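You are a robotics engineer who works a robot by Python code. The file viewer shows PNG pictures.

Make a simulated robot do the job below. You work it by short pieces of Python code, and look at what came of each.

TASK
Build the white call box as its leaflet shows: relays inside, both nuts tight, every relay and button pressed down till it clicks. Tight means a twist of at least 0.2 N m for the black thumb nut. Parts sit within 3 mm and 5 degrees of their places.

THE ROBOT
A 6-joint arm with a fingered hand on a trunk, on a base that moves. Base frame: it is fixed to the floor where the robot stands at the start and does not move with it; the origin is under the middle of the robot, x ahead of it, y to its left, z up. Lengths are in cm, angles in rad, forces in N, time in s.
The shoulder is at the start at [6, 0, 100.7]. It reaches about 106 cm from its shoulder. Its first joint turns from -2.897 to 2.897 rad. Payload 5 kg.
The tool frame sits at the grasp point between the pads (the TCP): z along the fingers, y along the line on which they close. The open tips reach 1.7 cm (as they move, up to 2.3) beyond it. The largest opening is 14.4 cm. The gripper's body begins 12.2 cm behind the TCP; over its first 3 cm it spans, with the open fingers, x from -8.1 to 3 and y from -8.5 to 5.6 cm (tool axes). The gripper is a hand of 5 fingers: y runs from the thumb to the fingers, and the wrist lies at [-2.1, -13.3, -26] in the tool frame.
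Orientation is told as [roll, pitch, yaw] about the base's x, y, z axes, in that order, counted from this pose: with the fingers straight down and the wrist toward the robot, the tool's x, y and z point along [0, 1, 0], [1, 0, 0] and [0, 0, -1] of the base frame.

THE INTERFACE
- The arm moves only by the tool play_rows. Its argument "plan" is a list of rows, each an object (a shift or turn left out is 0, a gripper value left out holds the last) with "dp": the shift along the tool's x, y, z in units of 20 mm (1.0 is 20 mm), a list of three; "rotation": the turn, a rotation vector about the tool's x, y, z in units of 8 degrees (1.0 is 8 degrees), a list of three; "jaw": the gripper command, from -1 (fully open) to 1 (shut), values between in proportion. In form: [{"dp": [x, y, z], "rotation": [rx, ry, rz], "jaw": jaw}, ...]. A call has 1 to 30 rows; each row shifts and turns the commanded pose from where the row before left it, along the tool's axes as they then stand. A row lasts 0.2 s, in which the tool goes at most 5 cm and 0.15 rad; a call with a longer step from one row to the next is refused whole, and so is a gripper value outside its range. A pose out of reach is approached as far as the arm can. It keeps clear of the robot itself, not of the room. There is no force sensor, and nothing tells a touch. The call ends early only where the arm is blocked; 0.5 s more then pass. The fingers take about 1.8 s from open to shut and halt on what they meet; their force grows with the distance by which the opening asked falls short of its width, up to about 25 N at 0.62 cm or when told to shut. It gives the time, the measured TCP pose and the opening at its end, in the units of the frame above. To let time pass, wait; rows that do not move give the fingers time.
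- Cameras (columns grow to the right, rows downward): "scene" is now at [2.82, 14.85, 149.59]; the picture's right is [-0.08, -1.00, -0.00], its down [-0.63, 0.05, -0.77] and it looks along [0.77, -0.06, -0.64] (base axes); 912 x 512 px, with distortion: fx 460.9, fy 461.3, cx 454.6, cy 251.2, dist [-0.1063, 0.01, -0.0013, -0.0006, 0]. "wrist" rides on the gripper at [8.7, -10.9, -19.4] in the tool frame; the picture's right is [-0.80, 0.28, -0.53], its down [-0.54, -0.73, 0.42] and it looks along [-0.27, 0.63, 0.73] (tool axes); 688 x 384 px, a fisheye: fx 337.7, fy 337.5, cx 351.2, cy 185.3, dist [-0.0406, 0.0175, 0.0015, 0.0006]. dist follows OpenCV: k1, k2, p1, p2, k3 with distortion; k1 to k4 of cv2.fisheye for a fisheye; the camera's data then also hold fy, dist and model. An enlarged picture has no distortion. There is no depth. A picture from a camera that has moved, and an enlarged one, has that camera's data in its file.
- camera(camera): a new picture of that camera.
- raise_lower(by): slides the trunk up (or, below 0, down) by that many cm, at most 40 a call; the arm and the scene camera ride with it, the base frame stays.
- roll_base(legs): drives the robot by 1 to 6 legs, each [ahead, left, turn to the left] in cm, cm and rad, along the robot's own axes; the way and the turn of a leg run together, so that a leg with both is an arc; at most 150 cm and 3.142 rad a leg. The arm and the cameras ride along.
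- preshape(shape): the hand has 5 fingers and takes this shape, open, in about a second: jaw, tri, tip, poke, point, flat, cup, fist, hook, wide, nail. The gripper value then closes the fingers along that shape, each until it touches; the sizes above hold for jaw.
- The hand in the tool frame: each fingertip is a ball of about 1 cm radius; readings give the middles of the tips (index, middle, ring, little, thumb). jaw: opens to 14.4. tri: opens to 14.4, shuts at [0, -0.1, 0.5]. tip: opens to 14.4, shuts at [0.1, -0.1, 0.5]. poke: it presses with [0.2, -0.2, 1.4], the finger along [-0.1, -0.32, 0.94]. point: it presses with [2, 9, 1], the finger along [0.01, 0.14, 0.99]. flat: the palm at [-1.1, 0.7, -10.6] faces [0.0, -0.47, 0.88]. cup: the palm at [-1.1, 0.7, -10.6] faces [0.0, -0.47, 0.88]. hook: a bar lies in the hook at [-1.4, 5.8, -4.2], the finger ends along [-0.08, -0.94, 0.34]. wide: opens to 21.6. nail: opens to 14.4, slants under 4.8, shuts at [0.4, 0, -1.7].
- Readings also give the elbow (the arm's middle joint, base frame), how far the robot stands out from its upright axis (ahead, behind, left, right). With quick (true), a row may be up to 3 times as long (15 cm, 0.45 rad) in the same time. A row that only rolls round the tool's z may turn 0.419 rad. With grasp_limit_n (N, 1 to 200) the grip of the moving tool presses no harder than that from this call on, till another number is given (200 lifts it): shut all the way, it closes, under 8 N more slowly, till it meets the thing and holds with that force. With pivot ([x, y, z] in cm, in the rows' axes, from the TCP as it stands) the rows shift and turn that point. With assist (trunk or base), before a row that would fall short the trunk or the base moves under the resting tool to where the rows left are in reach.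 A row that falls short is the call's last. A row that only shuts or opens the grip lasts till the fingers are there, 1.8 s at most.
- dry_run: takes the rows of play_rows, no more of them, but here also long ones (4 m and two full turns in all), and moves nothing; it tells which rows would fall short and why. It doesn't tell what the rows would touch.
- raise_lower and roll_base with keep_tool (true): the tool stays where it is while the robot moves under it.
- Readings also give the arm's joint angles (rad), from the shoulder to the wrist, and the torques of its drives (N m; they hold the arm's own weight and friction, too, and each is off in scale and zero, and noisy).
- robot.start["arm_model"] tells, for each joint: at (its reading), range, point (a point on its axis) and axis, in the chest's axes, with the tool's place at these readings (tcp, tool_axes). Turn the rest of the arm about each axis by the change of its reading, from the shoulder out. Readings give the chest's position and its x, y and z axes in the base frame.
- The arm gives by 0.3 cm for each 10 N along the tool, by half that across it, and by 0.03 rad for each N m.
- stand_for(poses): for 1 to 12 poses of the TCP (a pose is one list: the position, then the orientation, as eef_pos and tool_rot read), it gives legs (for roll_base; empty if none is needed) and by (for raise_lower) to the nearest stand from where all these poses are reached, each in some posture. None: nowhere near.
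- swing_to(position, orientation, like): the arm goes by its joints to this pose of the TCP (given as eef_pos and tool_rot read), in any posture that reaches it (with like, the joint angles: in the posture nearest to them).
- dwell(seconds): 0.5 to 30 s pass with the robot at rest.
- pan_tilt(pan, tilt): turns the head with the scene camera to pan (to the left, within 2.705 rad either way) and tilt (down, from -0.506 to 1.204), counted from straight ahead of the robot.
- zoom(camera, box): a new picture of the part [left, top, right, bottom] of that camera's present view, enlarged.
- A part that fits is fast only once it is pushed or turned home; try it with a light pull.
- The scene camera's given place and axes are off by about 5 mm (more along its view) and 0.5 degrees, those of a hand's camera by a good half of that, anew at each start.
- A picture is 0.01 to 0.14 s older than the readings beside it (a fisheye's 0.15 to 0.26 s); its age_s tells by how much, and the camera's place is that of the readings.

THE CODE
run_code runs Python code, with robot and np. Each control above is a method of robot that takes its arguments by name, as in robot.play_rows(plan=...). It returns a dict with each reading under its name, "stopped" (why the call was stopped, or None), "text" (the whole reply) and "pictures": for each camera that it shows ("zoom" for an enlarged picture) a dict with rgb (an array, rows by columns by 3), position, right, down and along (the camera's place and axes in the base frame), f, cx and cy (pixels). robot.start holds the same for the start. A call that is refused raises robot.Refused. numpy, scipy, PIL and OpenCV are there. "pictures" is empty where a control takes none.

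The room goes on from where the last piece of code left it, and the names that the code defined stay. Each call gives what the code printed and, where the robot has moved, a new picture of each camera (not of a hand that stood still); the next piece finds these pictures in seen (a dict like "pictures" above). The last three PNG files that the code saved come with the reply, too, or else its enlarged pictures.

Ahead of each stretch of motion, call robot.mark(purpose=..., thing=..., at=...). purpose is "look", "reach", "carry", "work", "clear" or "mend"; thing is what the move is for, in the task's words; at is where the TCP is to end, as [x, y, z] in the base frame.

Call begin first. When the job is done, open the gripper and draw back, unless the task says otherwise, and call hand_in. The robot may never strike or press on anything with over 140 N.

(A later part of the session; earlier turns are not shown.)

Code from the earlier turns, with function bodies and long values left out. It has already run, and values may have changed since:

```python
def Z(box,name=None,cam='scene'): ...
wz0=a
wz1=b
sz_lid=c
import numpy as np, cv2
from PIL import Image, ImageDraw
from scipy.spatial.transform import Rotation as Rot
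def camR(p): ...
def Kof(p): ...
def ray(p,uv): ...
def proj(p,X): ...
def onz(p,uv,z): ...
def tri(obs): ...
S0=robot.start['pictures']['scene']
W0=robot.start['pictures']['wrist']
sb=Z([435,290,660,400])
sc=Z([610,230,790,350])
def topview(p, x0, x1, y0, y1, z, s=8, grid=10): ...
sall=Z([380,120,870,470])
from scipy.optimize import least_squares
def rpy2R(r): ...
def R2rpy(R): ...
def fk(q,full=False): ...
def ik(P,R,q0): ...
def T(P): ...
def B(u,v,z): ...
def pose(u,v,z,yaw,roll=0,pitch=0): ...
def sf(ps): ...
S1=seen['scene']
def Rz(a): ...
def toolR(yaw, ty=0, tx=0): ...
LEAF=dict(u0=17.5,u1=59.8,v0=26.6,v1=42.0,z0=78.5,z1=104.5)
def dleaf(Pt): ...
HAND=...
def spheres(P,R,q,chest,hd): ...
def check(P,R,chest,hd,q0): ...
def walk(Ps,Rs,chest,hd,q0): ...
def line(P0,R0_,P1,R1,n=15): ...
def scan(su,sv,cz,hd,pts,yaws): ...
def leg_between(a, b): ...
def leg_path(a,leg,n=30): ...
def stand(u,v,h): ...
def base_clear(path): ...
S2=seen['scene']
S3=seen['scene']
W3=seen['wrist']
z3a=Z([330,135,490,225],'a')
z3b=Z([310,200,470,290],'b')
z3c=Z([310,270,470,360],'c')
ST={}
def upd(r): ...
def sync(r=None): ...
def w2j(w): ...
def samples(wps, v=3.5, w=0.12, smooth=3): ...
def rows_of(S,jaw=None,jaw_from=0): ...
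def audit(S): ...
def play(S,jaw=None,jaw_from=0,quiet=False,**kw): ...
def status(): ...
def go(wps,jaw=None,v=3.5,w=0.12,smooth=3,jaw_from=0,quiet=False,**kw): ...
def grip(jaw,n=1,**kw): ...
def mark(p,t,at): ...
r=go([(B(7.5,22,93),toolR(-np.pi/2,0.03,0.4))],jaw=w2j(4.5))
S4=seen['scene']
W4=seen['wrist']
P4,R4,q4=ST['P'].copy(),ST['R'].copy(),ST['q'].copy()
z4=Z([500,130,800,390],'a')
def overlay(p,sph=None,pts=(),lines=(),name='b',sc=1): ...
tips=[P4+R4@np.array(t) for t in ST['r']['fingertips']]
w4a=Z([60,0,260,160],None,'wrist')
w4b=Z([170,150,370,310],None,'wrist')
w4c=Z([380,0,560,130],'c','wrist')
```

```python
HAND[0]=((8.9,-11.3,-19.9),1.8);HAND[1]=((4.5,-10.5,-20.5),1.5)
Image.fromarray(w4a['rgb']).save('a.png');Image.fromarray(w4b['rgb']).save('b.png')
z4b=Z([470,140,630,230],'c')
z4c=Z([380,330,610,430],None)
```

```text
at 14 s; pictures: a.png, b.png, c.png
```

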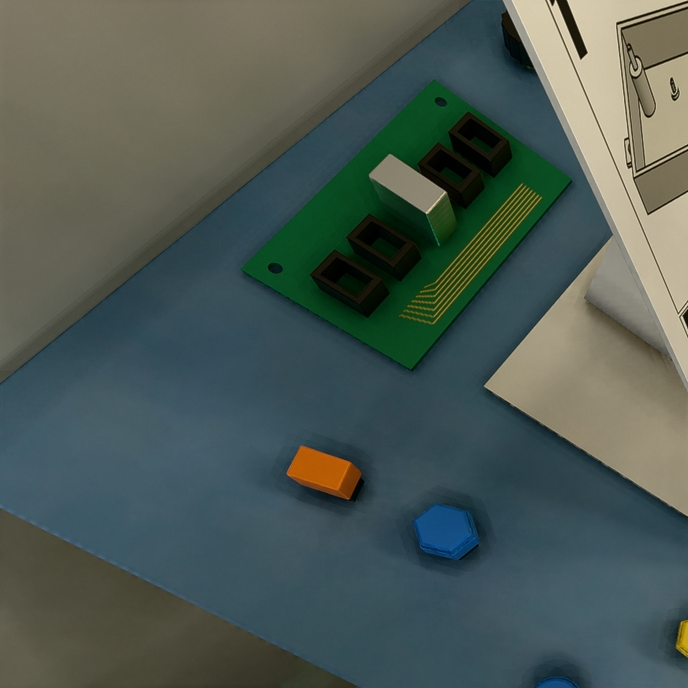

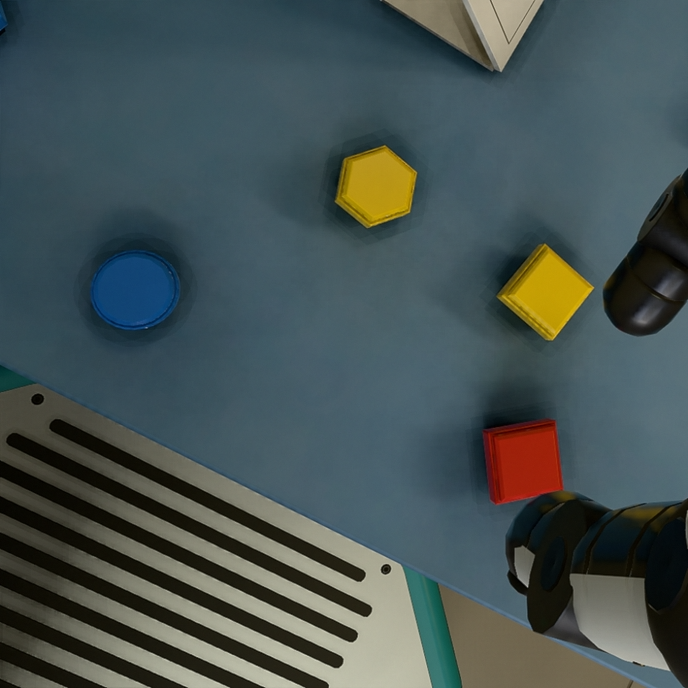

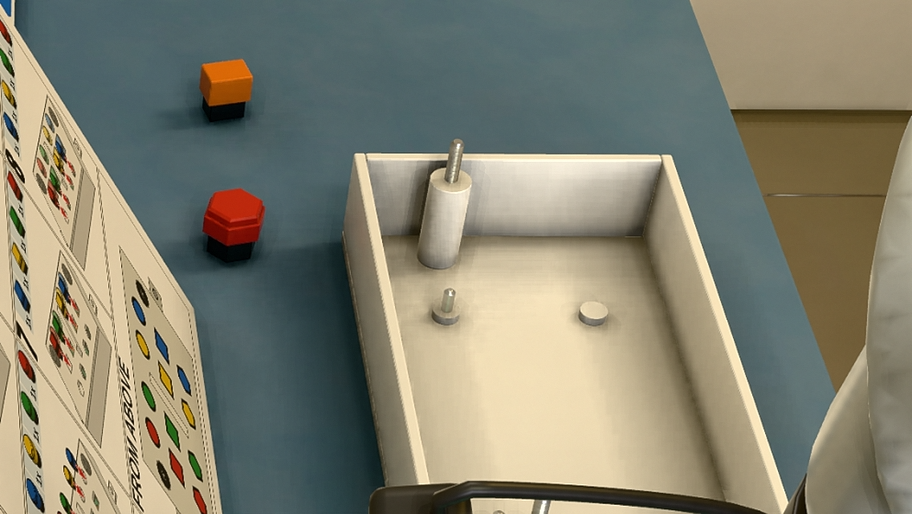

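```python
src5=r'''
OBS=[]      # (name, pic, uv, sigma_px)
ZG={}       # point name -> height group
CAL=dict(wrist=np.zeros(6),scene=np.zeros(6),stand={},shot={},pts={},zg={})
def tag(p,cam,st):
    p['cam']=cam;p['st']=st;p['shot']=(cam,)+tuple(np.round(p['position'],2))+tuple(np.round(p['along'],3));return p
def add(p,d,s=1.2):
    for n,uv in d.items(): OBS.append((n,p,np.array(uv,float),s))
def cor(p,C=None):
    C=C or CAL;m=C[p['cam']]+C['shot'].get(p['shot'],0)
    R=camR(p);pos=p['position']+R@m[:3];R=R@Rot.from_rotvec(m[3:]).as_matrix()
    s=C['stand'].get(p['st'])
    if s is not None:
        c=np.array([65,-30,0.]);Q=Rz(s[2]);pos=Q@(pos-c)+c+[s[0],s[1],0];R=Q@R
    o=dict(p);o.update(position=pos,right=R[:,0],down=R[:,1],along=R[:,2]);return o
def bundle(ref,verbose=True,shot_sig=(0.04,0.0015),thr=3):
    names=sorted({o[0] for o in OBS});names=[n for n in names if len({o[1]['shot'] for o in OBS if o[0]==n})>1]
    obs=[o for o in OBS if o[0] in names]
    shots=sorted({o[1]['shot'] for o in obs});sts=sorted({o[1]['st'] for o in obs}-{ref});gs=sorted({ZG[n] for n in names if n in ZG})
    X0={n:tri([(cor(o[1]),o[2]) for o in obs if o[0]==n])[0] for n in names}
    x0=np.r_[CAL['wrist'],CAL['scene'],np.zeros(3*len(sts)),np.zeros(6*len(shots)),np.concatenate([X0[n] for n in names]),[np.mean([X0[n][2] for n in names if ZG.get(n)==g]) for g in gs]]
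    pics={}
    for o in obs: pics.setdefault(id(o[1]),(o[1],[]))[1].append(o)
    def unpack(x):
        C=dict(wrist=x[:6],scene=x[6:12]);i=12
        C['stand']={s:x[i+3*k:i+3*k+3] for k,s in enumerate(sts)};i+=3*len(sts)
        C['shot']={s:x[i+6*k:i+6*k+6] for k,s in enumerate(shots)};i+=6*len(shots)
        C['pts']={n:x[i+3*k:i+3*k+3] for k,n in enumerate(names)};i+=3*len(names)
        C['zg']={g:x[i+k] for k,g in enumerate(gs)};return C
    def res(x):
        C=unpack(x);r=[]
        for p,os in pics.values():
            uv=proj(cor(p,C),np.array([C['pts'][o[0]] for o in os]))
            r.append(((uv-np.array([o[2] for o in os]))/np.array([o[3] for o in os])[:,None]).ravel())
        r.append(C['wrist']/np.r_[[.3]*3,[.005]*3]);r.append(C['scene']/np.r_[.5,.5,.9,[.009]*3])
        for s in sts: r.append(C['stand'][s]/[.6,.6,.006])
        for s in shots: r.append(C['shot'][s]/np.r_[[shot_sig[0]]*3,[shot_sig[1]]*3])
        r.append(np.array([(C['pts'][n][2]-C['zg'][ZG[n]])/0.02 for n in names if n in ZG]))
        return np.concatenate(r)
    s=least_squares(res,x0,loss='soft_l1',f_scale=2.0,x_scale='jac');C=unpack(s.x);CAL.update(C)
    sd=np.sqrt(np.diag(np.linalg.inv(s.jac.T@s.jac)));D=unpack(sd)
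    if verbose:
        print('rms',np.sqrt(np.mean(s.fun**2)))
        for k in('wrist','scene'): print(k,C[k][:3],C[k][3:]*1000,'+-',D[k][:3],D[k][3:]*1000)
        print('stands',{k:v*[1,1,1000] for k,v in C['stand'].items()});print('zg',{k:(round(v,2),round(D['zg'][k],2)) for k,v in C['zg'].items()})
        for o in obs:
            e=proj(cor(o[1]),C['pts'][o[0]])-o[2]
            if np.linalg.norm(e)>thr*o[3]: print('  outlier',o[0],o[1]['cam'],o[2],e)
    return C,D
'''
open('lib5.py','w').write(src5); exec(src5)
for p in (S0,S1,S2,sb,sc,sz_lid,sall): tag(p,'scene',0)
for p in (W0,wz0,wz1): tag(p,'wrist',0)
for p in (S3,z3a,z3b,z3c,S4,z4,z4b,z4c): tag(p,'scene',1)
for p in (W3,W4,w4a,w4b,w4c): tag(p,'wrist',1)
add(sb,dict(yr=(535,206),gr=(646,91),br=(79,101),yh=(236,119),ys=(305,215),rs=(231,287),bs=(579,340),lfBL=(353,126),screwL=(821,170),studL=(856,32),pegL=(888,68)))
add(sc,dict(screwL=(181,387),studL=(217,244),studR=(526,120),pegL=(250,282),pegR=(438,204),padL=(338,378),padR=(529,292),boxBLt=(124,236),boxBRt=(480,97),boxFLt=(323,417),rh=(381,79)))
add(wz0,dict(yr=(438,385),gr=(584,404),br=(209,110),yh=(308,206),ys=(273,267),rs=(142,242),bs=(363,448),screwL=(640,513),lfBL=(405,291)))
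add(wz1,dict(studL=(193,348),pegL=(213,418),boxBLt=(144,302),boxFLt=(143,511),screwL=(87,434)))
add(w4b,dict(yh=(378,186),ys=(549,291),rs=(528,459),br=(135,290),lfBL=(501,70)))
add(w4c,dict(studL=(281,338),studR=(428,38),pegL=(239,329),pegR=(329,153),padL=(310,416),padR=(390,242),boxBLt=(179,338),boxFLt=(379,520),boxFRt=(523,171),screwL=(213,485),gr=(75,470)))
add(z4b,dict(studR=(457,141),pegR=(449,290),padR=(594,310),boxBRt=(356,153),boxFRt=(672,155),rh=(235,203)))
add(z4,dict(gr=(245,281),yh=(191,449),ys=(270,449),bs=(379,382),br0=(0,0),lfBL=(200,402),lbL=(6,403),bh=(40,468)))
add(w4a,dict(holeL=(275,268),holeR=(441,101.5),bdFL=(412,368),bdBL=(243,271),bdBR=(434,80),bdFR=(572,180),lbL=(484,385),bh=(445,528),can=(407,184)))
add(z3c,dict(holeL=(287,425),holeR=(326,88),bdFL=(518,444),bdBL=(252,454),bdBR=(301,68),bdFR=(535,60),lbL=(619,404),can=(395,201)))
for n in 'yr gr br yh ys rs bs rh bh'.split(): ZG[n]='btn'
for n in 'holeL holeR bdFL bdBL bdBR bdFR'.split(): ZG[n]='board'
for n in 'boxBLt boxBRt boxFLt boxFRt'.split(): ZG[n]='rim'
ZG.update(studL='stud',studR='stud',pegL='peg',pegR='peg',padL='pad',padR='pad')
C,D=bundle(1)
for n,X in C['pts'].items(): print(n,T(X),D['pts'][n])
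```

```text
rms 0.6092014185265793
wrist [ 0.01 -0.03  0.27] [-3.93  3.41  2.53] +- [0.24 0.22 0.27] [2.85 2.49 3.4 ]
scene [-0.17 -0.33 -0.72] [ 0.46 -3.7  -6.8 ] +- [0.31 0.3  0.44] [2.52 3.37 3.32]
stands {0: array([-0.06,  0.15, -2.21])}
zg {'board': (np.float64(78.3), np.float64(0.41)), 'btn': (np.float64(80.51), np.float64(0.36)), 'pad': (np.float64(78.96), np.float64(0.38)), 'peg': (np.float64(80.08), np.float64(0.37)), 'rim': (np.float64(82.94), np.float64(0.36)), 'stud': (np.float64(84.82), np.float64(0.35))}
bdBL [15.14 58.   78.29] [0.35 0.27 0.41]
bdBR [31.2  58.95 78.3 ] [0.41 0.28 0.41]
bdFL [15.64 49.63 78.3 ] [0.31 0.26 0.41]
bdFR [31.68 50.52 78.3 ] [0.36 0.28 0.41]
bh [ 8.9  42.59 80.51] [0.26 0.25 0.36]
boxBLt [38.9  20.71 82.95] [0.29 0.29 0.36]
boxBRt [65.33 20.89 82.93] [0.36 0.4  0.36]
boxFLt [38.82  7.03 82.94] [0.3  0.31 0.36]
boxFRt [65.29  7.03 82.94] [0.36 0.45 0.36]
br [ 4.14 33.41 80.51] [0.24 0.24 0.36]
bs [18.58  9.84 80.51] [0.27 0.25 0.36]
can [23.24 54.21 80.92] [0.36 0.27 0.41]
gr [31.72 21.19 80.51] [0.27 0.27 0.36]
holeL [16.21 57.11 78.3 ] [0.35 0.27 0.41]
holeR [30.29 57.92 78.3 ] [0.4  0.28 0.41]
lbL [17.13 46.49 78.35] [0.31 0.26 0.44]
lfBL [17.63 27.22 78.41] [0.25 0.24 0.38]
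padL [45.23 10.68 78.96] [0.31 0.33 0.38]
padR [59.31 10.73 78.96] [0.34 0.39 0.38]
pegL [45.14 17.12 80.09] [0.3  0.32 0.37]
pegR [59.23 17.18 80.08] [0.34 0.38 0.37]
rh [64.65 26.17 80.52] [0.37 0.39 0.36]
rs [ 5.41 19.36 80.51] [0.25 0.24 0.36]
screwL [37.71 13.88 78.71] [0.29 0.3  0.38]
studL [40.92 16.9  84.82] [0.29 0.3  0.35]
studR [63.48 17.   84.83] [0.35 0.4  0.35]
yh [10.98 28.82 80.5 ] [0.24 0.23 0.36]
yr [21.55 17.2  80.51] [0.26 0.25 0.36]
ys [10.93 21.68 80.51] [0.25 0.23 0.36]
at 14 s; pictures: none, as the robot has not moved
```

```python
def crop(p,box,sc=4,name='a',grid=10):
    x0,y0,x1,y1=box
    im=cv2.resize(p['rgb'][y0:y1,x0:x1],None,fx=sc,fy=sc,interpolation=cv2.INTER_CUBIC)
    im=(255*(im/255.)**0.65).astype(np.uint8)
    for x in range((x0//grid+1)*grid,x1,grid):
        c=int((x-x0+.5)*sc);cv2.line(im,(c,0),(c,6),(255,0,0),1)
        if x%(grid*2)==0: cv2.putText(im,str(x),(c-12,18),0,.4,(255,255,255))
    for y in range((y0//grid+1)*grid,y1,grid):
        c=int((y-y0+.5)*sc);cv2.line(im,(0,c),(6,c),(255,0,0),1)
        if y%(grid*2)==0: cv2.putText(im,str(y),(8,c+4),0,.4,(255,255,255))
    Image.fromarray(im).save(name+'.png')
def boxlines(c,sx,sy,z0,z1,ang=0):
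    # c: (u,v) centre in table coords
    k=np.array([[-1,-1],[1,-1],[1,1],[-1,1],[-1,-1]])*[sx/2,sy/2]@Rz(ang)[:2,:2].T+c
    L=[[B(a,b,z) for a,b in k] for z in (z0,z1)]
    return L+[[B(a,b,z0),B(a,b,z1)] for a,b in k[:4]]
w4d=tag(Z([120,0,180,60],None,'wrist'),'wrist',1)
Image.fromarray(w4d['rgb']).save('b.png')
crop(z3c,(320,160,480,430),3,'a')
c3=cor(z3c);zb=CAL['zg']['board']
def height(p,base,top,z):
    X=onz(p,base,z);d=ray(p,top);o=p['position'];t=((X-o)[:2]@d[:2])/(d[:2]@d[:2]);return T(X),(o+t*d)[2]-z
print('can',height(c3,(398,261),(394,222),zb));print('socket',height(c3,(392,339),(390,317),zb),height(c3,(386,414),(385,394),zb))
```

```text
can (array([22.71, 54.35, 78.3 ]), np.float64(2.1316721855528016))
socket (array([19.56, 54.15, 78.3 ]), np.float64(1.217312632109639)) (array([16.68, 53.97, 78.3 ]), np.float64(1.1058698142314256))
at 14 s; pictures: b.png, a.png
```

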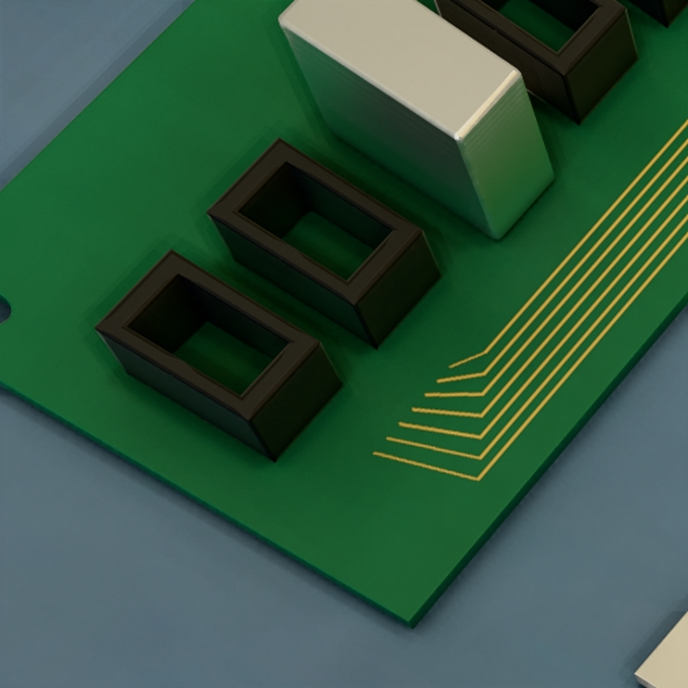

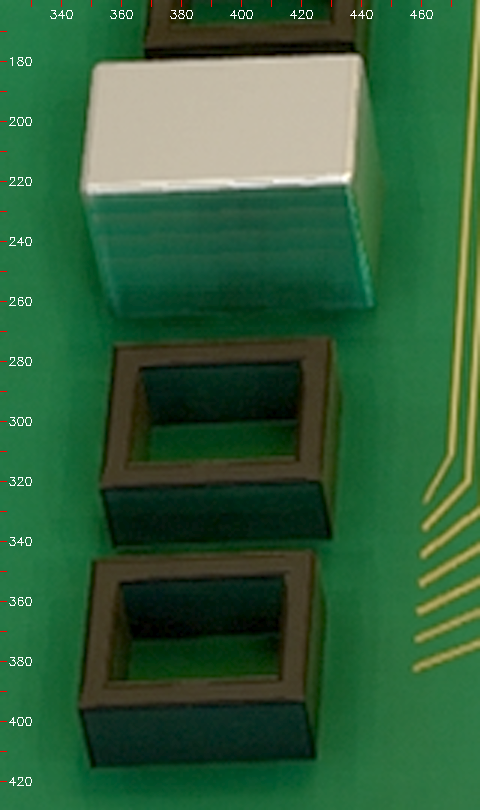

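```python
add(w4d,dict(canA=(278,20),canB=(457,140),canC=(523,69),canBb=(498,239),s1A=(96,329),s1B=(249,421),s1C=(321,342),s1D=(173,251),s1Bb=(275,460),s2A=(207,213),s2B=(356,305),s2C=(424,231),s2D=(280,139),s2Bb=(376,348),bdFL=(412,621),
    i1A=(127,327),i1B=(242,396),i1C=(291,342),i1D=(178,275)),2.5)
add(z3c,dict(canA=(347,223.5),canB=(436.5,220.5),canC=(441,178),canD=(351,180),canBb=(444,262),s1A=(346,395),s1B=(421,393),s1C=(424.5,343),s1D=(350.5,346),s1Bb=(425,412.5),s2A=(353.5,321),s2B=(427,319),s2C=(430.5,272),s2D=(358,274),s2Bb=(430.5,338.5),
    i1A=(358,387),i1B=(412,385.5),i1C=(414.5,351),i1D=(361,352.5)),1.0)
for n in 'canA canB canC can'.split(): ZG[n]='can'
for n in 's1A s1B s1C s1D s2A s2B s2C s2D'.split(): ZG[n]='sock'
for n in 'canBb s1Bb s2Bb'.split(): ZG[n]='board'
C,D=bundle(1)
for n,X in C['pts'].items():
    if n[:3] in('can','hol') or n[:2] in('s1','s2','i1','bd'): print(n,T(X))
```

```text
rms 0.54719634012782
wrist [ 0.01 -0.03  0.26] [-3.78  3.17  2.5 ] +- [0.24 0.22 0.27] [2.79 2.46 3.39]
scene [-0.18 -0.31 -0.72] [ 0.67 -3.67 -6.96] +- [0.31 0.29 0.44] [2.49 3.36 3.3 ]
stands {0: array([-0.06,  0.15, -2.34])}
zg {'board': (np.float64(78.37), np.float64(0.4)), 'btn': (np.float64(80.51), np.float64(0.36)), 'can': (np.float64(80.8), np.float64(0.39)), 'pad': (np.float64(78.95), np.float64(0.38)), 'peg': (np.float64(80.08), np.float64(0.37)), 'rim': (np.float64(82.93), np.float64(0.36)), 'sock': (np.float64(79.52), np.float64(0.39)), 'stud': (np.float64(84.82), np.float64(0.35))}
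bdBL [15.09 57.98 78.36]
bdBR [31.14 58.93 78.37]
bdFL [15.61 49.61 78.36]
bdFR [31.62 50.51 78.37]
can [23.31 54.27 80.8 ]
canA [22.39 55.7  80.8 ]
canB [22.53 52.76 80.8 ]
canBb [22.63 52.79 78.37]
canC [24.34 52.84 80.8 ]
holeL [16.17 57.09 78.37]
holeR [30.23 57.9  78.37]
i1A [16.8  54.73 79.64]
i1B [16.98 53.04 79.49]
i1C [18.27 53.11 79.5 ]
i1D [18.09 54.8  79.64]
s1A [16.55 55.09 79.52]
s1B [16.67 52.7  79.51]
s1Bb [16.7  52.73 78.37]
s1C [18.58 52.82 79.51]
s1D [18.43 55.19 79.51]
s2A [19.37 55.25 79.52]
s2B [19.51 52.85 79.51]
s2Bb [19.52 52.89 78.37]
s2C [21.38 52.96 79.51]
s2D [21.25 55.35 79.52]
at 14 s; pictures: none, as the robot has not moved
```

```python
def sethand(g):
    global HAND
    h=g/2
    HAND=[((8.9,-11.3,-19.9),1.8),((4.5,-10.5,-20.5),1.5),((-2.1,-7.6,-18.4),4.2),((-2.1,-10.3,-22),4.5),
      ((0.2,-3,-14),3.0),((-5,-3,-14),3.0),((1.3,2.5,-10),2.0),((-2.5,2.5,-10),2.0),((-6.2,1.8,-10.5),2.0),
      ((0.5,-5.3,-11),2.6),((0,-5.2-h*.3,-6),1.7),((0,-2.5-h*.8,-2.5),1.3),((0,-1-h,0.3),1.1),
      ((0.1,1+h,0.6),1.0),((0.4,2.2+h*.8,-1.7),1.1),((0.9,4.0+h*.4,-4.6),1.2),
      ((-1.5,4.2,-5.2),1.3),((-3.9,3.8,-5.6),1.3),((-6.3,3,-6.8),1.3),((-1.5,1,-3.8),1.2),((-3.8,0.5,-4.8),1.2),((-5.8,0,-6),1.2)]
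def spheres(P,R,q,chest,hd):
    _,_,pts,axs=fk(q,True);W=pts@Rz(hd).T+chest
    S=[(W[4]+(W[5]-W[4])*t,5.5-0.8*t,'fore') for t in np.linspace(0,1,14)]+[(W[5],5.0,'wrist'),(W[3],9.,'elbow')]
    S+=[(P+R@np.array(c),r,'cam' if i<2 else 'hand%d'%i) for i,(c,r) in enumerate(HAND)]
    return S
sethand(4.2)
LEAF.update(u0=17.5,u1=60.2,v0=27.4,v1=42.6,z0=78.2,z1=104.0);WALL=62.0
for n,uv in dict(tBL=(323,432),tBR=(389,106)).items(): print(n,T(onz(cor(S3),uv,78.15)))
print('leaf top',T(tri([(cor(S3),(437,238)),(cor(S0),(496,172))])[0]),T(tri([(cor(S3),(440,95)),(cor(S0),(650,134))])[0]))
print('baseboard',T(onz(cor(S2),(640,330),0)))
byaw=np.radians(3.3)
for lean in (-0.6,-0.5,-0.4,0.4,0.5,0.6):
    R=toolR(byaw,lean);P=B(23.38,54.25,80.1)
    print(lean,T(P+R@np.array([-2.1,-13.3,-26])),walk(*line(ST['P'],ST['R'],P,R),ST['chest'],ST['hd'],ST['q']))
```

```text
tBL [-0.12 60.6  78.15]
tBR [104.24  61.74  78.15]
leaf top [ 17.25  42.4  104.63] [ 60.05  43.49 104.35]
baseboard [-35.54  60.73   0.  ]
-0.6 [ 11.22  40.23 102.74] {'q': array([-0.42,  0.26,  0.  ,  2.26,  1.76,  0.51, -3.29]), 'e': np.float64(0.0), 'm': np.float64(-0.29), 'leaf': (np.float64(0.6), 'hand3'), 'wall': (np.float64(1.9), 'hand15')}
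-0.5 [ 13.54  40.36 103.92] {'q': array([-0.4 ,  0.28,  0.  ,  2.19,  1.45,  0.52, -2.95]), 'e': np.float64(0.0), 'm': np.float64(0.05), 'leaf': (np.float64(-1.1), 'hand3'), 'wall': (np.float64(1.9), 'hand15')}
-0.4 [ 15.97  40.5  104.87] {'q': array([-0.38,  0.31,  0.  ,  2.11,  1.17,  0.59, -2.67]), 'e': np.float64(0.0), 'm': np.float64(0.33), 'leaf': (np.float64(-2.3), 'wrist'), 'wall': (np.float64(1.9), 'hand15')}
0.4 [ 36.18  41.67 103.23] {'q': array([-0.28,  0.78,  0.  ,  1.38,  0.3 ,  1.54, -2.  ]), 'e': np.float64(0.0), 'm': np.float64(1.01), 'leaf': (np.float64(-4.6), 'wrist'), 'wall': (np.float64(1.7), 'hand15')}
0.5 [ 38.43  41.8  101.91] {'q': array([-0.27,  0.86,  0.  ,  1.27,  0.24,  1.68, -1.98]), 'e': np.float64(0.0), 'm': np.float64(1.02), 'leaf': (np.float64(-4.7), 'wrist'), 'wall': (np.float64(1.6), 'hand15')}
0.6 [ 40.53  41.92 100.37] {'q': array([-0.26,  0.95,  0.  ,  1.16,  0.18,  1.82, -1.97]), 'e': np.float64(0.0), 'm': np.float64(1.04), 'leaf': (np.float64(-4.5), 'fore'), 'wall': (np.float64(1.6), 'hand15')}
at 14 s; pictures: none, as the robot has not moved
```

```python
c0=cor(S0);c3s=cor(S3)
def az(p,uv):
    d=ray(p,uv);return p['position'][:2],d[:2]/np.linalg.norm(d[:2])
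for a_,b_ in [((868,2),(406,20)),((790,188),(410,90))]:
    o1,d1=az(c0,a_);o2,d2=az(c3s,b_);t=np.linalg.solve(np.c_[d1,-d2],o2-o1);print('corner',T(np.r_[o1+t[0]*d1,0]))
LEAF.update(u0=17.3,u1=60.2,v0=27.4,v1=42.9,z0=78.2,z1=104.5);WALL=62.5
def handclear(P,R):
    C=np.array([c for c,r in HAND]+[(-2.1,-13.3,-26)]);r=np.array([r for c,r in HAND]+[5.0])
    Ct=T(P+C@R.T)
    tz=(Ct[:,2]-r-78.15-2.6);tz[[11,12,13,14]]=9
    return min((dleaf(Ct)-r).min(),(WALL-Ct[:,1]-r).min(),tz.min()+1.5)
parts=dict(can=(23.4,54.25,80.1),nutA=(35.5,56.3,79.4),relay=(44,55.4,79.9),nutB=(50,54.3,79.4),red=(58.8,55.4,80),hexg=(65,56.4,80),sqg=(71.5,55.8,80))
for n,p in parts.items():
    print(n)
    P=B(*p);leans=np.arange(-0.9,0.71,0.1)
    row=[]
    for yaw in range(-180,180,15):
        cl=[handclear(P,toolR(np.radians(yaw),l)) for l in leans];i=int(np.argmax(cl))
        if cl[i]>0.3: row.append('%d:(%.1f|%.1f)'%(yaw,leans[i],cl[i]))
    print('  ',' '.join(row))
```

```text
corner [191.3   64.44   0.  ]
corner [198.01  65.49   0.  ]
can
   -135:(0.6|1.2) -120:(0.5|2.0) -105:(0.4|2.6) -90:(0.2|1.7) -75:(0.1|1.5) -60:(-0.1|2.7) -45:(-0.2|2.0) -30:(-0.4|1.5) -15:(-0.5|1.6) 0:(-0.7|2.2) 15:(-0.9|1.8) 90:(-0.1|1.1) 105:(-0.3|2.6) 120:(-0.4|3.5) 135:(-0.6|2.9) 150:(-0.9|1.3)
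nutA
   -120:(0.6|0.6) -105:(0.4|0.6) -75:(0.1|0.5) -60:(-0.1|0.7) 90:(-0.3|0.9) 105:(-0.4|2.1) 120:(-0.5|2.6) 135:(-0.7|1.9)
relay
   -135:(0.7|0.3) -120:(0.5|1.1) -60:(-0.1|1.5) -45:(-0.2|0.4) 15:(0.6|0.5) 90:(-0.2|1.0) 105:(-0.4|3.0) 120:(-0.5|3.1) 135:(-0.7|2.4)
nutB
   -135:(0.6|0.6) -120:(0.5|1.3) -105:(0.3|0.6) -75:(-0.0|0.7) -60:(-0.2|1.1) -45:(-0.3|1.0) -30:(-0.6|0.7) -15:(-0.9|1.1) 15:(0.5|0.7) 90:(-0.1|1.1) 105:(-0.3|3.0) 120:(-0.4|2.8) 135:(-0.6|2.2) 150:(-0.9|1.1)
red
   -135:(0.7|0.4) -120:(0.6|1.2) -90:(0.2|0.3) -60:(-0.1|1.5) -45:(-0.2|0.5) -30:(0.6|0.4) -15:(0.4|1.0) 0:(0.6|1.1) 15:(0.4|0.6) 75:(-0.5|2.6) 90:(-0.5|3.2) 105:(-0.5|3.2) 120:(-0.5|3.2) 135:(-0.7|2.5)
hexg
   -135:(0.7|0.4) -120:(0.6|1.2) -105:(0.4|0.5) -75:(0.1|0.6) -60:(-0.1|0.6) -45:(0.5|1.7) -30:(0.5|1.4) -15:(0.6|0.7) 15:(-0.2|0.4) 60:(-0.7|2.5) 75:(-0.6|2.7) 90:(-0.6|2.8) 105:(-0.6|2.8) 120:(-0.5|3.0) 135:(-0.7|2.4)
sqg
   -135:(0.7|0.4) -120:(0.6|1.2) -60:(0.5|1.9) -45:(0.4|2.5) -30:(0.5|1.9) -15:(0.6|1.2) 0:(0.3|0.7) 15:(-0.4|1.2) 30:(-0.4|1.2) 45:(-0.7|2.5) 60:(-0.6|2.7) 75:(-0.6|2.8) 90:(-0.5|3.1) 105:(-0.5|3.2) 120:(-0.5|3.2) 135:(-0.7|2.5)
at 14 s; pictures: none, as the robot has not moved
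```

```python
WALL=62.8
def simulate(wps,dz=0,show=True):
    keep=dict(ST)
    ST['chest']=ST['chest']+[0,0,dz];ST['cP']=ST['cP']+[0,0,dz]
    for wp in wps:
        S=samples([wp],smooth=1);a=audit(S)
        if show: print('  ',T(wp[0]),{k:(v if k not in('leaf','wall') else (float(v[0]),v[1])) for k,v in a.items() if k not in('q',)},a['q'])
        ST['q']=a['q'];ST['cP'],ST['cR']=S[-1]
    ST.update(keep)
for dz in (0,-8,-14):
    print(dz)
    Rg=toolR(byaw,-0.62)
    simulate([(B(9,44,88),toolR(-0.7,-0.1,0.25)),(B(14,53,86),toolR(byaw,-0.4)),(B(21,54.2,84),Rg),(B(23.4,54.25,80.1),Rg),(B(21,54,108),Rg),(B(40,25,108),Rg),(B(52.2,14,86),toolR(0,-.62)),(B(52.2,14,81),toolR(0,-.62))],dz)
```

```text
0
   [ 9. 44. 88.] {'e': np.float64(0.0), 'm': np.float64(0.18), 'q5': np.float64(0.67), 'dq': np.float64(0.09), 'leaf': (-0.3, 'hand8'), 'wall': (11.6, 'hand6'), 'n': 8} [-0.49 -0.19  0.    2.35 -0.07  0.67 -0.65]
   [14. 53. 86.] {'e': np.float64(0.0), 'm': np.float64(0.18), 'q5': np.float64(0.48), 'dq': np.float64(0.27), 'leaf': (2.3, 'hand5'), 'wall': (3.9, 'hand15'), 'n': 8} [-0.45 -0.03  0.    2.36  1.04  0.57 -2.45]
   [21.  54.2 84. ] {'e': np.float64(0.0), 'm': np.float64(-0.16), 'q5': np.float64(0.46), 'dq': np.float64(0.28), 'leaf': (2.3, 'hand3'), 'wall': (2.8, 'hand15'), 'n': 3} [-0.45  0.12  0.    2.33  1.68  0.46 -3.16]
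   [23.4  54.25 80.1 ] {'e': np.float64(0.0), 'm': np.float64(-0.36), 'q5': np.float64(0.48), 'dq': np.float64(0.11), 'leaf': (0.8, 'hand3'), 'wall': (2.7, 'hand15'), 'n': 2} [-0.42  0.26  0.    2.27  1.82  0.51 -3.36]
   [ 21.  54. 108.] {'e': np.float64(0.0), 'm': np.float64(-0.17), 'q5': np.float64(0.47), 'dq': np.float64(0.21), 'leaf': (0.4, 'hand3'), 'wall': (2.7, 'hand15'), 'n': 9} [-0.44 -0.21  0.    2.01  0.47  0.77 -1.99]
   [ 40.  25. 108.] {'e': np.float64(0.0), 'm': np.float64(0.26), 'q5': np.float64(0.83), 'dq': np.float64(0.13), 'leaf': (2.0, 'hand13'), 'wall': (5.9, 'hand15'), 'n': 10} [ 0.24  0.27  0.    1.48  0.48  1.4  -2.74]
   [52.2 14.  86. ] {'e': np.float64(0.0), 'm': np.float64(0.07), 'q5': np.float64(1.27), 'dq': np.float64(0.09), 'leaf': (11.6, 'hand13'), 'wall': (33.3, 'hand15'), 'n': 8} [ 0.35  0.84  0.    1.15  0.61  1.27 -2.94]
   [52.2 14.  81. ] {'e': np.float64(0.0), 'm': np.float64(0.01), 'q5': np.float64(1.21), 'dq': np.float64(0.03), 'leaf': (9.2, 'hand14'), 'wall': (40.0, 'elbow'), 'n': 2} [ 0.35  0.9   0.    1.17  0.67  1.21 -3.  ]
-8
   [ 9. 44. 88.] {'e': np.float64(0.0), 'm': np.float64(0.23), 'q5': np.float64(0.93), 'dq': np.float64(0.09), 'leaf': (0.0, 'hand18'), 'wall': (11.6, 'hand6'), 'n': 8} [-0.49 -0.29  0.    2.23 -0.17  0.93 -0.69]
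   [14. 53. 86.] {'e': np.float64(0.0), 'm': np.float64(0.29), 'q5': np.float64(0.68), 'dq': np.float64(0.22), 'leaf': (2.3, 'hand5'), 'wall': (3.9, 'hand15'), 'n': 8} [-0.45 -0.17  0.    2.27  0.68  0.71 -2.12]
   [21.  54.2 84. ] {'e': np.float64(0.0), 'm': np.float64(0.3), 'q5': np.float64(0.47), 'dq': np.float64(0.21), 'leaf': (2.3, 'hand3'), 'wall': (2.8, 'hand15'), 'n': 3} [-0.45 -0.04  0.    2.27  1.15  0.47 -2.59]
   [23.4  54.25 80.1 ] {'e': np.float64(0.0), 'm': np.float64(0.16), 'q5': np.float64(0.47), 'dq': np.float64(0.13), 'leaf': (0.8, 'hand3'), 'wall': (2.7, 'hand15'), 'n': 2} [-0.42  0.08  0.    2.24  1.37  0.47 -2.84]
   [ 21.  54. 108.] {'e': np.float64(0.0), 'm': np.float64(0.35), 'q5': np.float64(0.49), 'dq': np.float64(0.2), 'leaf': (0.4, 'hand3'), 'wall': (2.7, 'hand15'), 'n': 9} [-0.44 -0.22  0.    1.83  0.29  0.96 -1.88]
   [ 40.  25. 108.] {'e': np.float64(0.0), 'm': np.float64(0.35), 'q5': np.float64(1.02), 'dq': np.float64(0.12), 'leaf': (2.0, 'hand13'), 'wall': (5.9, 'hand15'), 'n': 10} [ 0.24  0.27  0.    1.28  0.37  1.57 -2.65]
   [52.2 14.  86. ] {'e': np.float64(0.0), 'm': np.float64(0.16), 'q5': np.float64(1.38), 'dq': np.float64(0.08), 'leaf': (11.6, 'hand13'), 'wall': (33.3, 'hand15'), 'n': 8} [ 0.35  0.77  0.    1.06  0.51  1.38 -2.84]
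   [52.2 14.  81. ] {'e': np.float64(0.0), 'm': np.float64(0.1), 'q5': np.float64(1.31), 'dq': np.float64(0.04), 'leaf': (9.2, 'hand14'), 'wall': (39.5, 'elbow'), 'n': 2} [ 0.35  0.81  0.    1.12  0.58  1.31 -2.9 ]
-14
   [ 9. 44. 88.] {'e': np.float64(0.0), 'm': np.float64(0.24), 'q5': np.float64(1.08), 'dq': np.float64(0.09), 'leaf': (-0.2, 'hand8'), 'wall': (11.6, 'hand6'), 'n': 8} [-0.49 -0.32  0.    2.11 -0.23  1.12 -0.73]
   [14. 53. 86.] {'e': np.float64(0.0), 'm': np.float64(0.39), 'q5': np.float64(0.83), 'dq': np.float64(0.2), 'leaf': (2.3, 'hand5'), 'wall': (3.9, 'hand15'), 'n': 8} [-0.45 -0.23  0.    2.17  0.5   0.84 -1.97]
   [21.  54.2 84. ] {'e': np.float64(0.0), 'm': np.float64(0.38), 'q5': np.float64(0.55), 'dq': np.float64(0.14), 'leaf': (2.3, 'hand3'), 'wall': (2.8, 'hand15'), 'n': 3} [-0.45 -0.13  0.    2.19  0.82  0.55 -2.27]
   [23.4  54.25 80.1 ] {'e': np.float64(0.0), 'm': np.float64(0.38), 'q5': np.float64(0.52), 'dq': np.float64(0.11), 'leaf': (0.8, 'hand3'), 'wall': (2.7, 'hand15'), 'n': 2} [-0.42 -0.02  0.    2.18  1.01  0.52 -2.48]
   [ 21.  54. 108.] {'e': np.float64(0.0), 'm': np.float64(0.42), 'q5': np.float64(0.56), 'dq': np.float64(0.15), 'leaf': (0.4, 'hand3'), 'wall': (2.7, 'hand15'), 'n': 9} [-0.44 -0.2   0.    1.66  0.19  1.11 -1.83]
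   [ 40.  25. 108.] {'e': np.float64(0.0), 'm': np.float64(0.41), 'q5': np.float64(1.16), 'dq': np.float64(0.11), 'leaf': (2.0, 'hand13'), 'wall': (5.9, 'hand15'), 'n': 10} [ 0.24  0.31  0.    1.08  0.28  1.71 -2.59]
   [52.2 14.  86. ] {'e': np.float64(0.0), 'm': np.float64(0.23), 'q5': np.float64(1.48), 'dq': np.float64(0.07), 'leaf': (11.6, 'hand13'), 'wall': (33.3, 'hand15'), 'n': 8} [ 0.35  0.75  0.    0.96  0.44  1.48 -2.77]
   [52.2 14.  81. ] {'e': np.float64(0.0), 'm': np.float64(0.17), 'q5': np.float64(1.4), 'dq': np.float64(0.05), 'leaf': (9.2, 'hand14'), 'wall': (39.2, 'elbow'), 'n': 2} [ 0.35  0.76  0.    1.05  0.5   1.4  -2.83]
at 14 s; pictures: none, as the robot has not moved
```

```python
def solve(P,R,chest,hd):
    Pl=Rz(-hd)@(P-chest);Rl=Rz(-hd)@R
    Wc=Pl+Rl@np.array([-2.1,-13.3,-26])-[6,0,0];a=np.arctan2(Wc[1],Wc[0])
    for s in (0,-1,1):
        q,e,m=ik(Pl,Rl,np.array([-a,0.5,0,1.5,s,1.0,-s]))
        if q[5]<0: q[5]*=-1;q[4]+=np.pi;q[6]+=np.pi
        q[[4,6]]=(q[[4,6]]+np.pi)%(2*np.pi)-np.pi
        if e<1e-3 and q[3]>0: return q
def best(p,chest,hd,yaws,leans,top=3):
    out=[];P=B(*p)
    for yaw in yaws:
        for l in leans:
            R=toolR(np.radians(yaw),l)
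            if handclear(P,R)<0.3: continue
            q=solve(P,R,chest,hd)
            if q is None: continue
            c=check(P,R,chest,hd,q)
            out.append((min(c['leaf'][0],c['wall'][0]),yaw,round(l,2),c['leaf'],c['wall'],q[3:],c['m']))
    out.sort(key=lambda t:-t[0])
    for o in out[:top]: print('    %.1f yaw %d lean %.2f leaf %.1f %s wall %.1f %s'%(o[0],o[1],o[2],*o[3],*o[4]),o[5],o[6])
for (su,sv,cz) in [(-31.2,23.6,92),(-31.2,23.6,100.6),(-31.2,23.6,112),(-25,27.5,100.6)]:
    print('stand',su,sv,cz)
    for n in ('nutA','relay','nutB','red'):
        print('  ',n);best(parts[n],B(su,sv,cz),ST['hd'],range(-135,-10,7),np.arange(-0.7,0.7,0.05),2)
```

```text
stand -31.2 23.6 92
   nutA
    1.8 yaw -121 lean 0.60 leaf 1.8 fore wall 2.2 cam [ 1.98 -1.56  0.39  2.52] 0.48
    1.3 yaw -121 lean 0.55 leaf 1.9 fore wall 1.3 cam [ 1.94 -1.4   0.43  2.32] 0.62
   relay
    1.1 yaw -58 lean -0.15 leaf 1.1 fore wall 1.6 cam [ 1.37 -0.23  0.58 -0.27] 1.2
    0.9 yaw -51 lean -0.25 leaf 1.3 fore wall 0.9 hand6 [ 1.4  -0.25  0.54 -0.37] 1.17
   nutB
    1.0 yaw -51 lean -0.40 leaf 1.0 fore wall 1.0 hand6 [ 1.21 -0.5   0.57 -0.26] 1.18
    0.7 yaw -58 lean -0.25 leaf 0.7 fore wall 1.2 cam [ 1.14 -0.38  0.66 -0.26] 1.1
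   red
    -1.5 yaw -135 lean 0.60 leaf -1.5 fore wall 0.4 cam [ 1.05 -1.    0.7   1.8 ] 1.02
    -1.9 yaw -135 lean 0.65 leaf -1.9 fore wall 1.1 cam [ 1.12 -1.05  0.62  1.92] 1.08
stand -31.2 23.6 100.6
   nutA
    1.5 yaw -121 lean 0.60 leaf 1.5 fore wall 2.2 cam [ 2.   -2.08  0.42  3.05] -0.05
    1.3 yaw -121 lean 0.55 leaf 1.8 fore wall 1.3 cam [ 1.97 -1.88  0.42  2.83] 0.17
   relay
    1.6 yaw -58 lean -0.15 leaf 1.8 fore wall 1.6 cam [ 1.43 -0.22  0.4  -0.18] 1.14
    1.3 yaw -51 lean -0.20 leaf 1.4 fore wall 1.3 hand6 [ 1.44 -0.1   0.37 -0.42] 1.13
   nutB
    1.3 yaw -51 lean -0.35 leaf 1.9 fore wall 1.3 hand6 [ 1.25 -0.44  0.41 -0.21] 1.21
    1.3 yaw -51 lean -0.30 leaf 1.3 fore wall 1.7 hand6 [ 1.23 -0.29  0.43 -0.34] 1.2
   red
    0.4 yaw -135 lean 0.60 leaf 0.5 fore wall 0.4 cam [ 1.08 -1.14  0.6   2.02] 0.98
    -0.2 yaw -135 lean 0.65 leaf -0.2 fore wall 1.1 cam [ 1.14 -1.24  0.54  2.18] 0.82
stand -31.2 23.6 112
   nutA
    1.4 yaw -121 lean 0.60 leaf 1.4 fore wall 2.2 cam [ 1.95 -2.21  0.56 -2.56] 0.15
    1.3 yaw -121 lean 0.55 leaf 1.8 fore wall 1.3 cam [ 1.92 -2.35  0.53 -3.  ] 0.0
   relay
    1.6 yaw -58 lean -0.15 leaf 2.1 wrist wall 1.6 cam [ 1.43 -0.3   0.19  0.01] 1.14
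    1.3 yaw -65 lean -0.05 leaf 1.3 wrist wall 1.4 cam [ 1.42 -0.2   0.21  0.05] 1.14
   nutB
    1.7 yaw -58 lean -0.20 leaf 1.7 fore wall 1.9 cam [ 1.18 -0.31  0.31 -0.1 ] 1.03
    1.7 yaw -51 lean -0.30 leaf 2.0 fore wall 1.7 hand6 [ 1.22 -0.38  0.25 -0.15] 1.04
   red
    1.1 yaw -135 lean 0.65 leaf 1.1 fore wall 1.1 cam [ 1.07 -1.49  0.49  2.49] 0.51
    0.9 yaw -51 lean -0.25 leaf 0.9 fore wall 0.9 hand6 [ 0.48 -0.17  0.67 -0.58] 0.45
stand -25 27.5 100.6
   nutA
    1.4 yaw -121 lean 0.60 leaf 1.4 fore wall 2.2 cam [ 2.24 -2.3   0.48 -3.03] -0.02
    1.3 yaw -121 lean 0.55 leaf 1.8 fore wall 1.3 cam [ 2.21 -2.11  0.46  3.06] -0.06
   relay
    1.6 yaw -58 lean -0.15 leaf 2.1 wrist wall 1.6 cam [ 1.73 -0.2   0.26 -0.13] 0.84
    1.3 yaw -65 lean -0.05 leaf 1.3 wrist wall 1.4 cam [ 1.72 -0.13  0.27 -0.07] 0.84
   nutB
    1.8 yaw -58 lean -0.20 leaf 1.8 fore wall 1.9 cam [ 1.54 -0.26  0.32 -0.18] 1.03
    1.7 yaw -51 lean -0.30 leaf 2.0 fore wall 1.7 hand6 [ 1.57 -0.31  0.27 -0.24] 1.0
   red
    1.6 yaw -58 lean -0.15 leaf 1.7 fore wall 1.6 cam [ 1.09 -0.1   0.56 -0.46] 1.05
    1.3 yaw -51 lean -0.20 leaf 1.3 fore wall 1.3 hand6 [ 1.1  -0.    0.55 -0.67] 1.07
at 14 s; pictures: none, as the robot has not moved
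```

```python
wps=[(B(6.5,42,95),toolR(-1.05,0.0,0.33)),(B(9,52,97),toolR(byaw,-0.22))]
S=samples(wps);print(audit(S));d=robot.dry_run(plan=rows_of(S));print(d['text'])
if d['text'].startswith('every'):
    mark('reach','circuit board',B(9,52,87))
    play(S,jaw=w2j(4.6))
    S5=tag(robot.camera(camera='scene')['pictures']['scene'],'scene',1)
    W5=tag(robot.camera(camera='wrist')['pictures']['wrist'],'wrist',1)
    r=robot.raise_lower(by=-10);upd(r);ST['cP']=ST['cP']+[0,0,-10];status();print(r['text'])
```

```text
{'e': np.float64(0.0), 'm': np.float64(0.22), 'q5': np.float64(0.88), 'dq': np.float64(0.17), 'leaf': (np.float64(1.1), 'hand8'), 'wall': (np.float64(4.9), 'hand15'), 'q': array([-0.43, -0.23,  0.  ,  2.22,  0.47,  0.98, -1.94]), 'n': 18}
every row is in reach
fingertips at the last pose, as now bent (base frame): [[90.7, 13.6, 96.5], [87.2, 12.5, 103.9], [87.6, 10.5, 105.6], [88.0, 9.1, 106.8], [84.7, 10.9, 96.7]]
t 18.2 T [ 9.2  52.06 97.11] err [ 0.12 -0.16  0.11] rot [ 3. -2. -2.] gap 4.43 q [-0.43 -0.23  0.    2.22  0.47  0.98 -1.94] tq [0.5, -11.8, -0.31, -14.31, 1.72, 0.38, -0.05]
t 20.0 T [ 9.23 52.02 87.11] err [ 0.1  -0.2   0.11] rot [ 3. -2. -2.] gap 4.43 q [-0.43 -0.23  0.    2.22  0.47  0.98 -1.94] tq [-0.15, -11.76, -0.18, -13.98, 1.85, 0.2, 0.02]
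t: 20.0
eef_pos: [87.78, 12.34, 87.11]
tool_rot: [-0.218, -0.003, 0.431]
finger_gap: 4.43
shape: tip
fingertips: [[0.05, 3.35, 0.58], [-1.22, -0.53, -6.7], [-3.51, -0.94, -7.89], [-5.18, -1.2, -8.84], [-0.03, -3.38, 0.29]]
joint angles: [-0.435, -0.234, 0.0, 2.218, 0.466, 0.983, -1.936]
joint torques: [-0.15, -11.76, -0.18, -13.98, 1.85, 0.2, 0.02]
elbow: [45.72, 37.04, 126.02]
trunk travel left (down, up): [-31.6, 27.4]
robot x, y, heading: [46.59, 39.57, -1.192]
stands out: [46.8, 31.9, 34.9, 31.9]
chest position: [46.71, 39.52, 90.77]
chest axes: [[0.369, -0.9294, -0.0002], [0.9294, 0.369, -0.0009], [0.0009, 0.0001, 1.0]]
head pan, tilt: [0.002, 0.799]
at 20 s; pictures: scene, wrist
```

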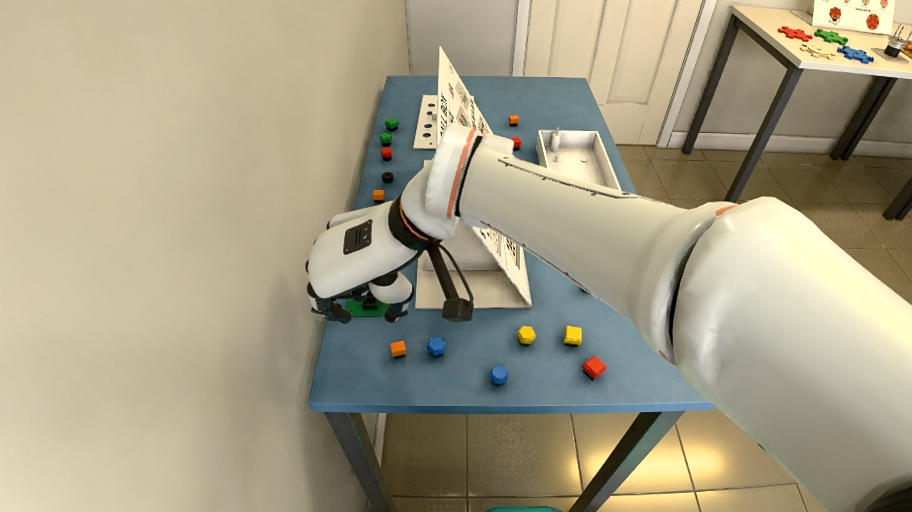

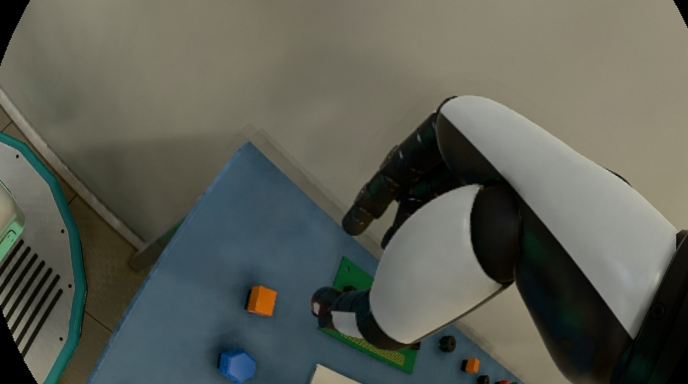

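```python
S6=tag(seen['scene'],'scene',1);W6=tag(seen['wrist'],'wrist',1)
sethand(4.43)
z6=tag(Z([280,110,540,350]),'scene',1)
tips=[ST['P']+ST['R']@np.array(t) for t in ST['r']['fingertips']]
overlay(cor(z6),spheres(ST['P'],ST['R'],ST['q'],ST['chest'],ST['hd']),pts=tips,name='a',sc=1.5)
w6a=tag(Z([210,240,390,384],'b','wrist'),'wrist',1)
w6b=tag(Z([390,290,520,384],'c','wrist'),'wrist',1)
```

```text
at 20 s; pictures: a.png, b.png, c.png
```

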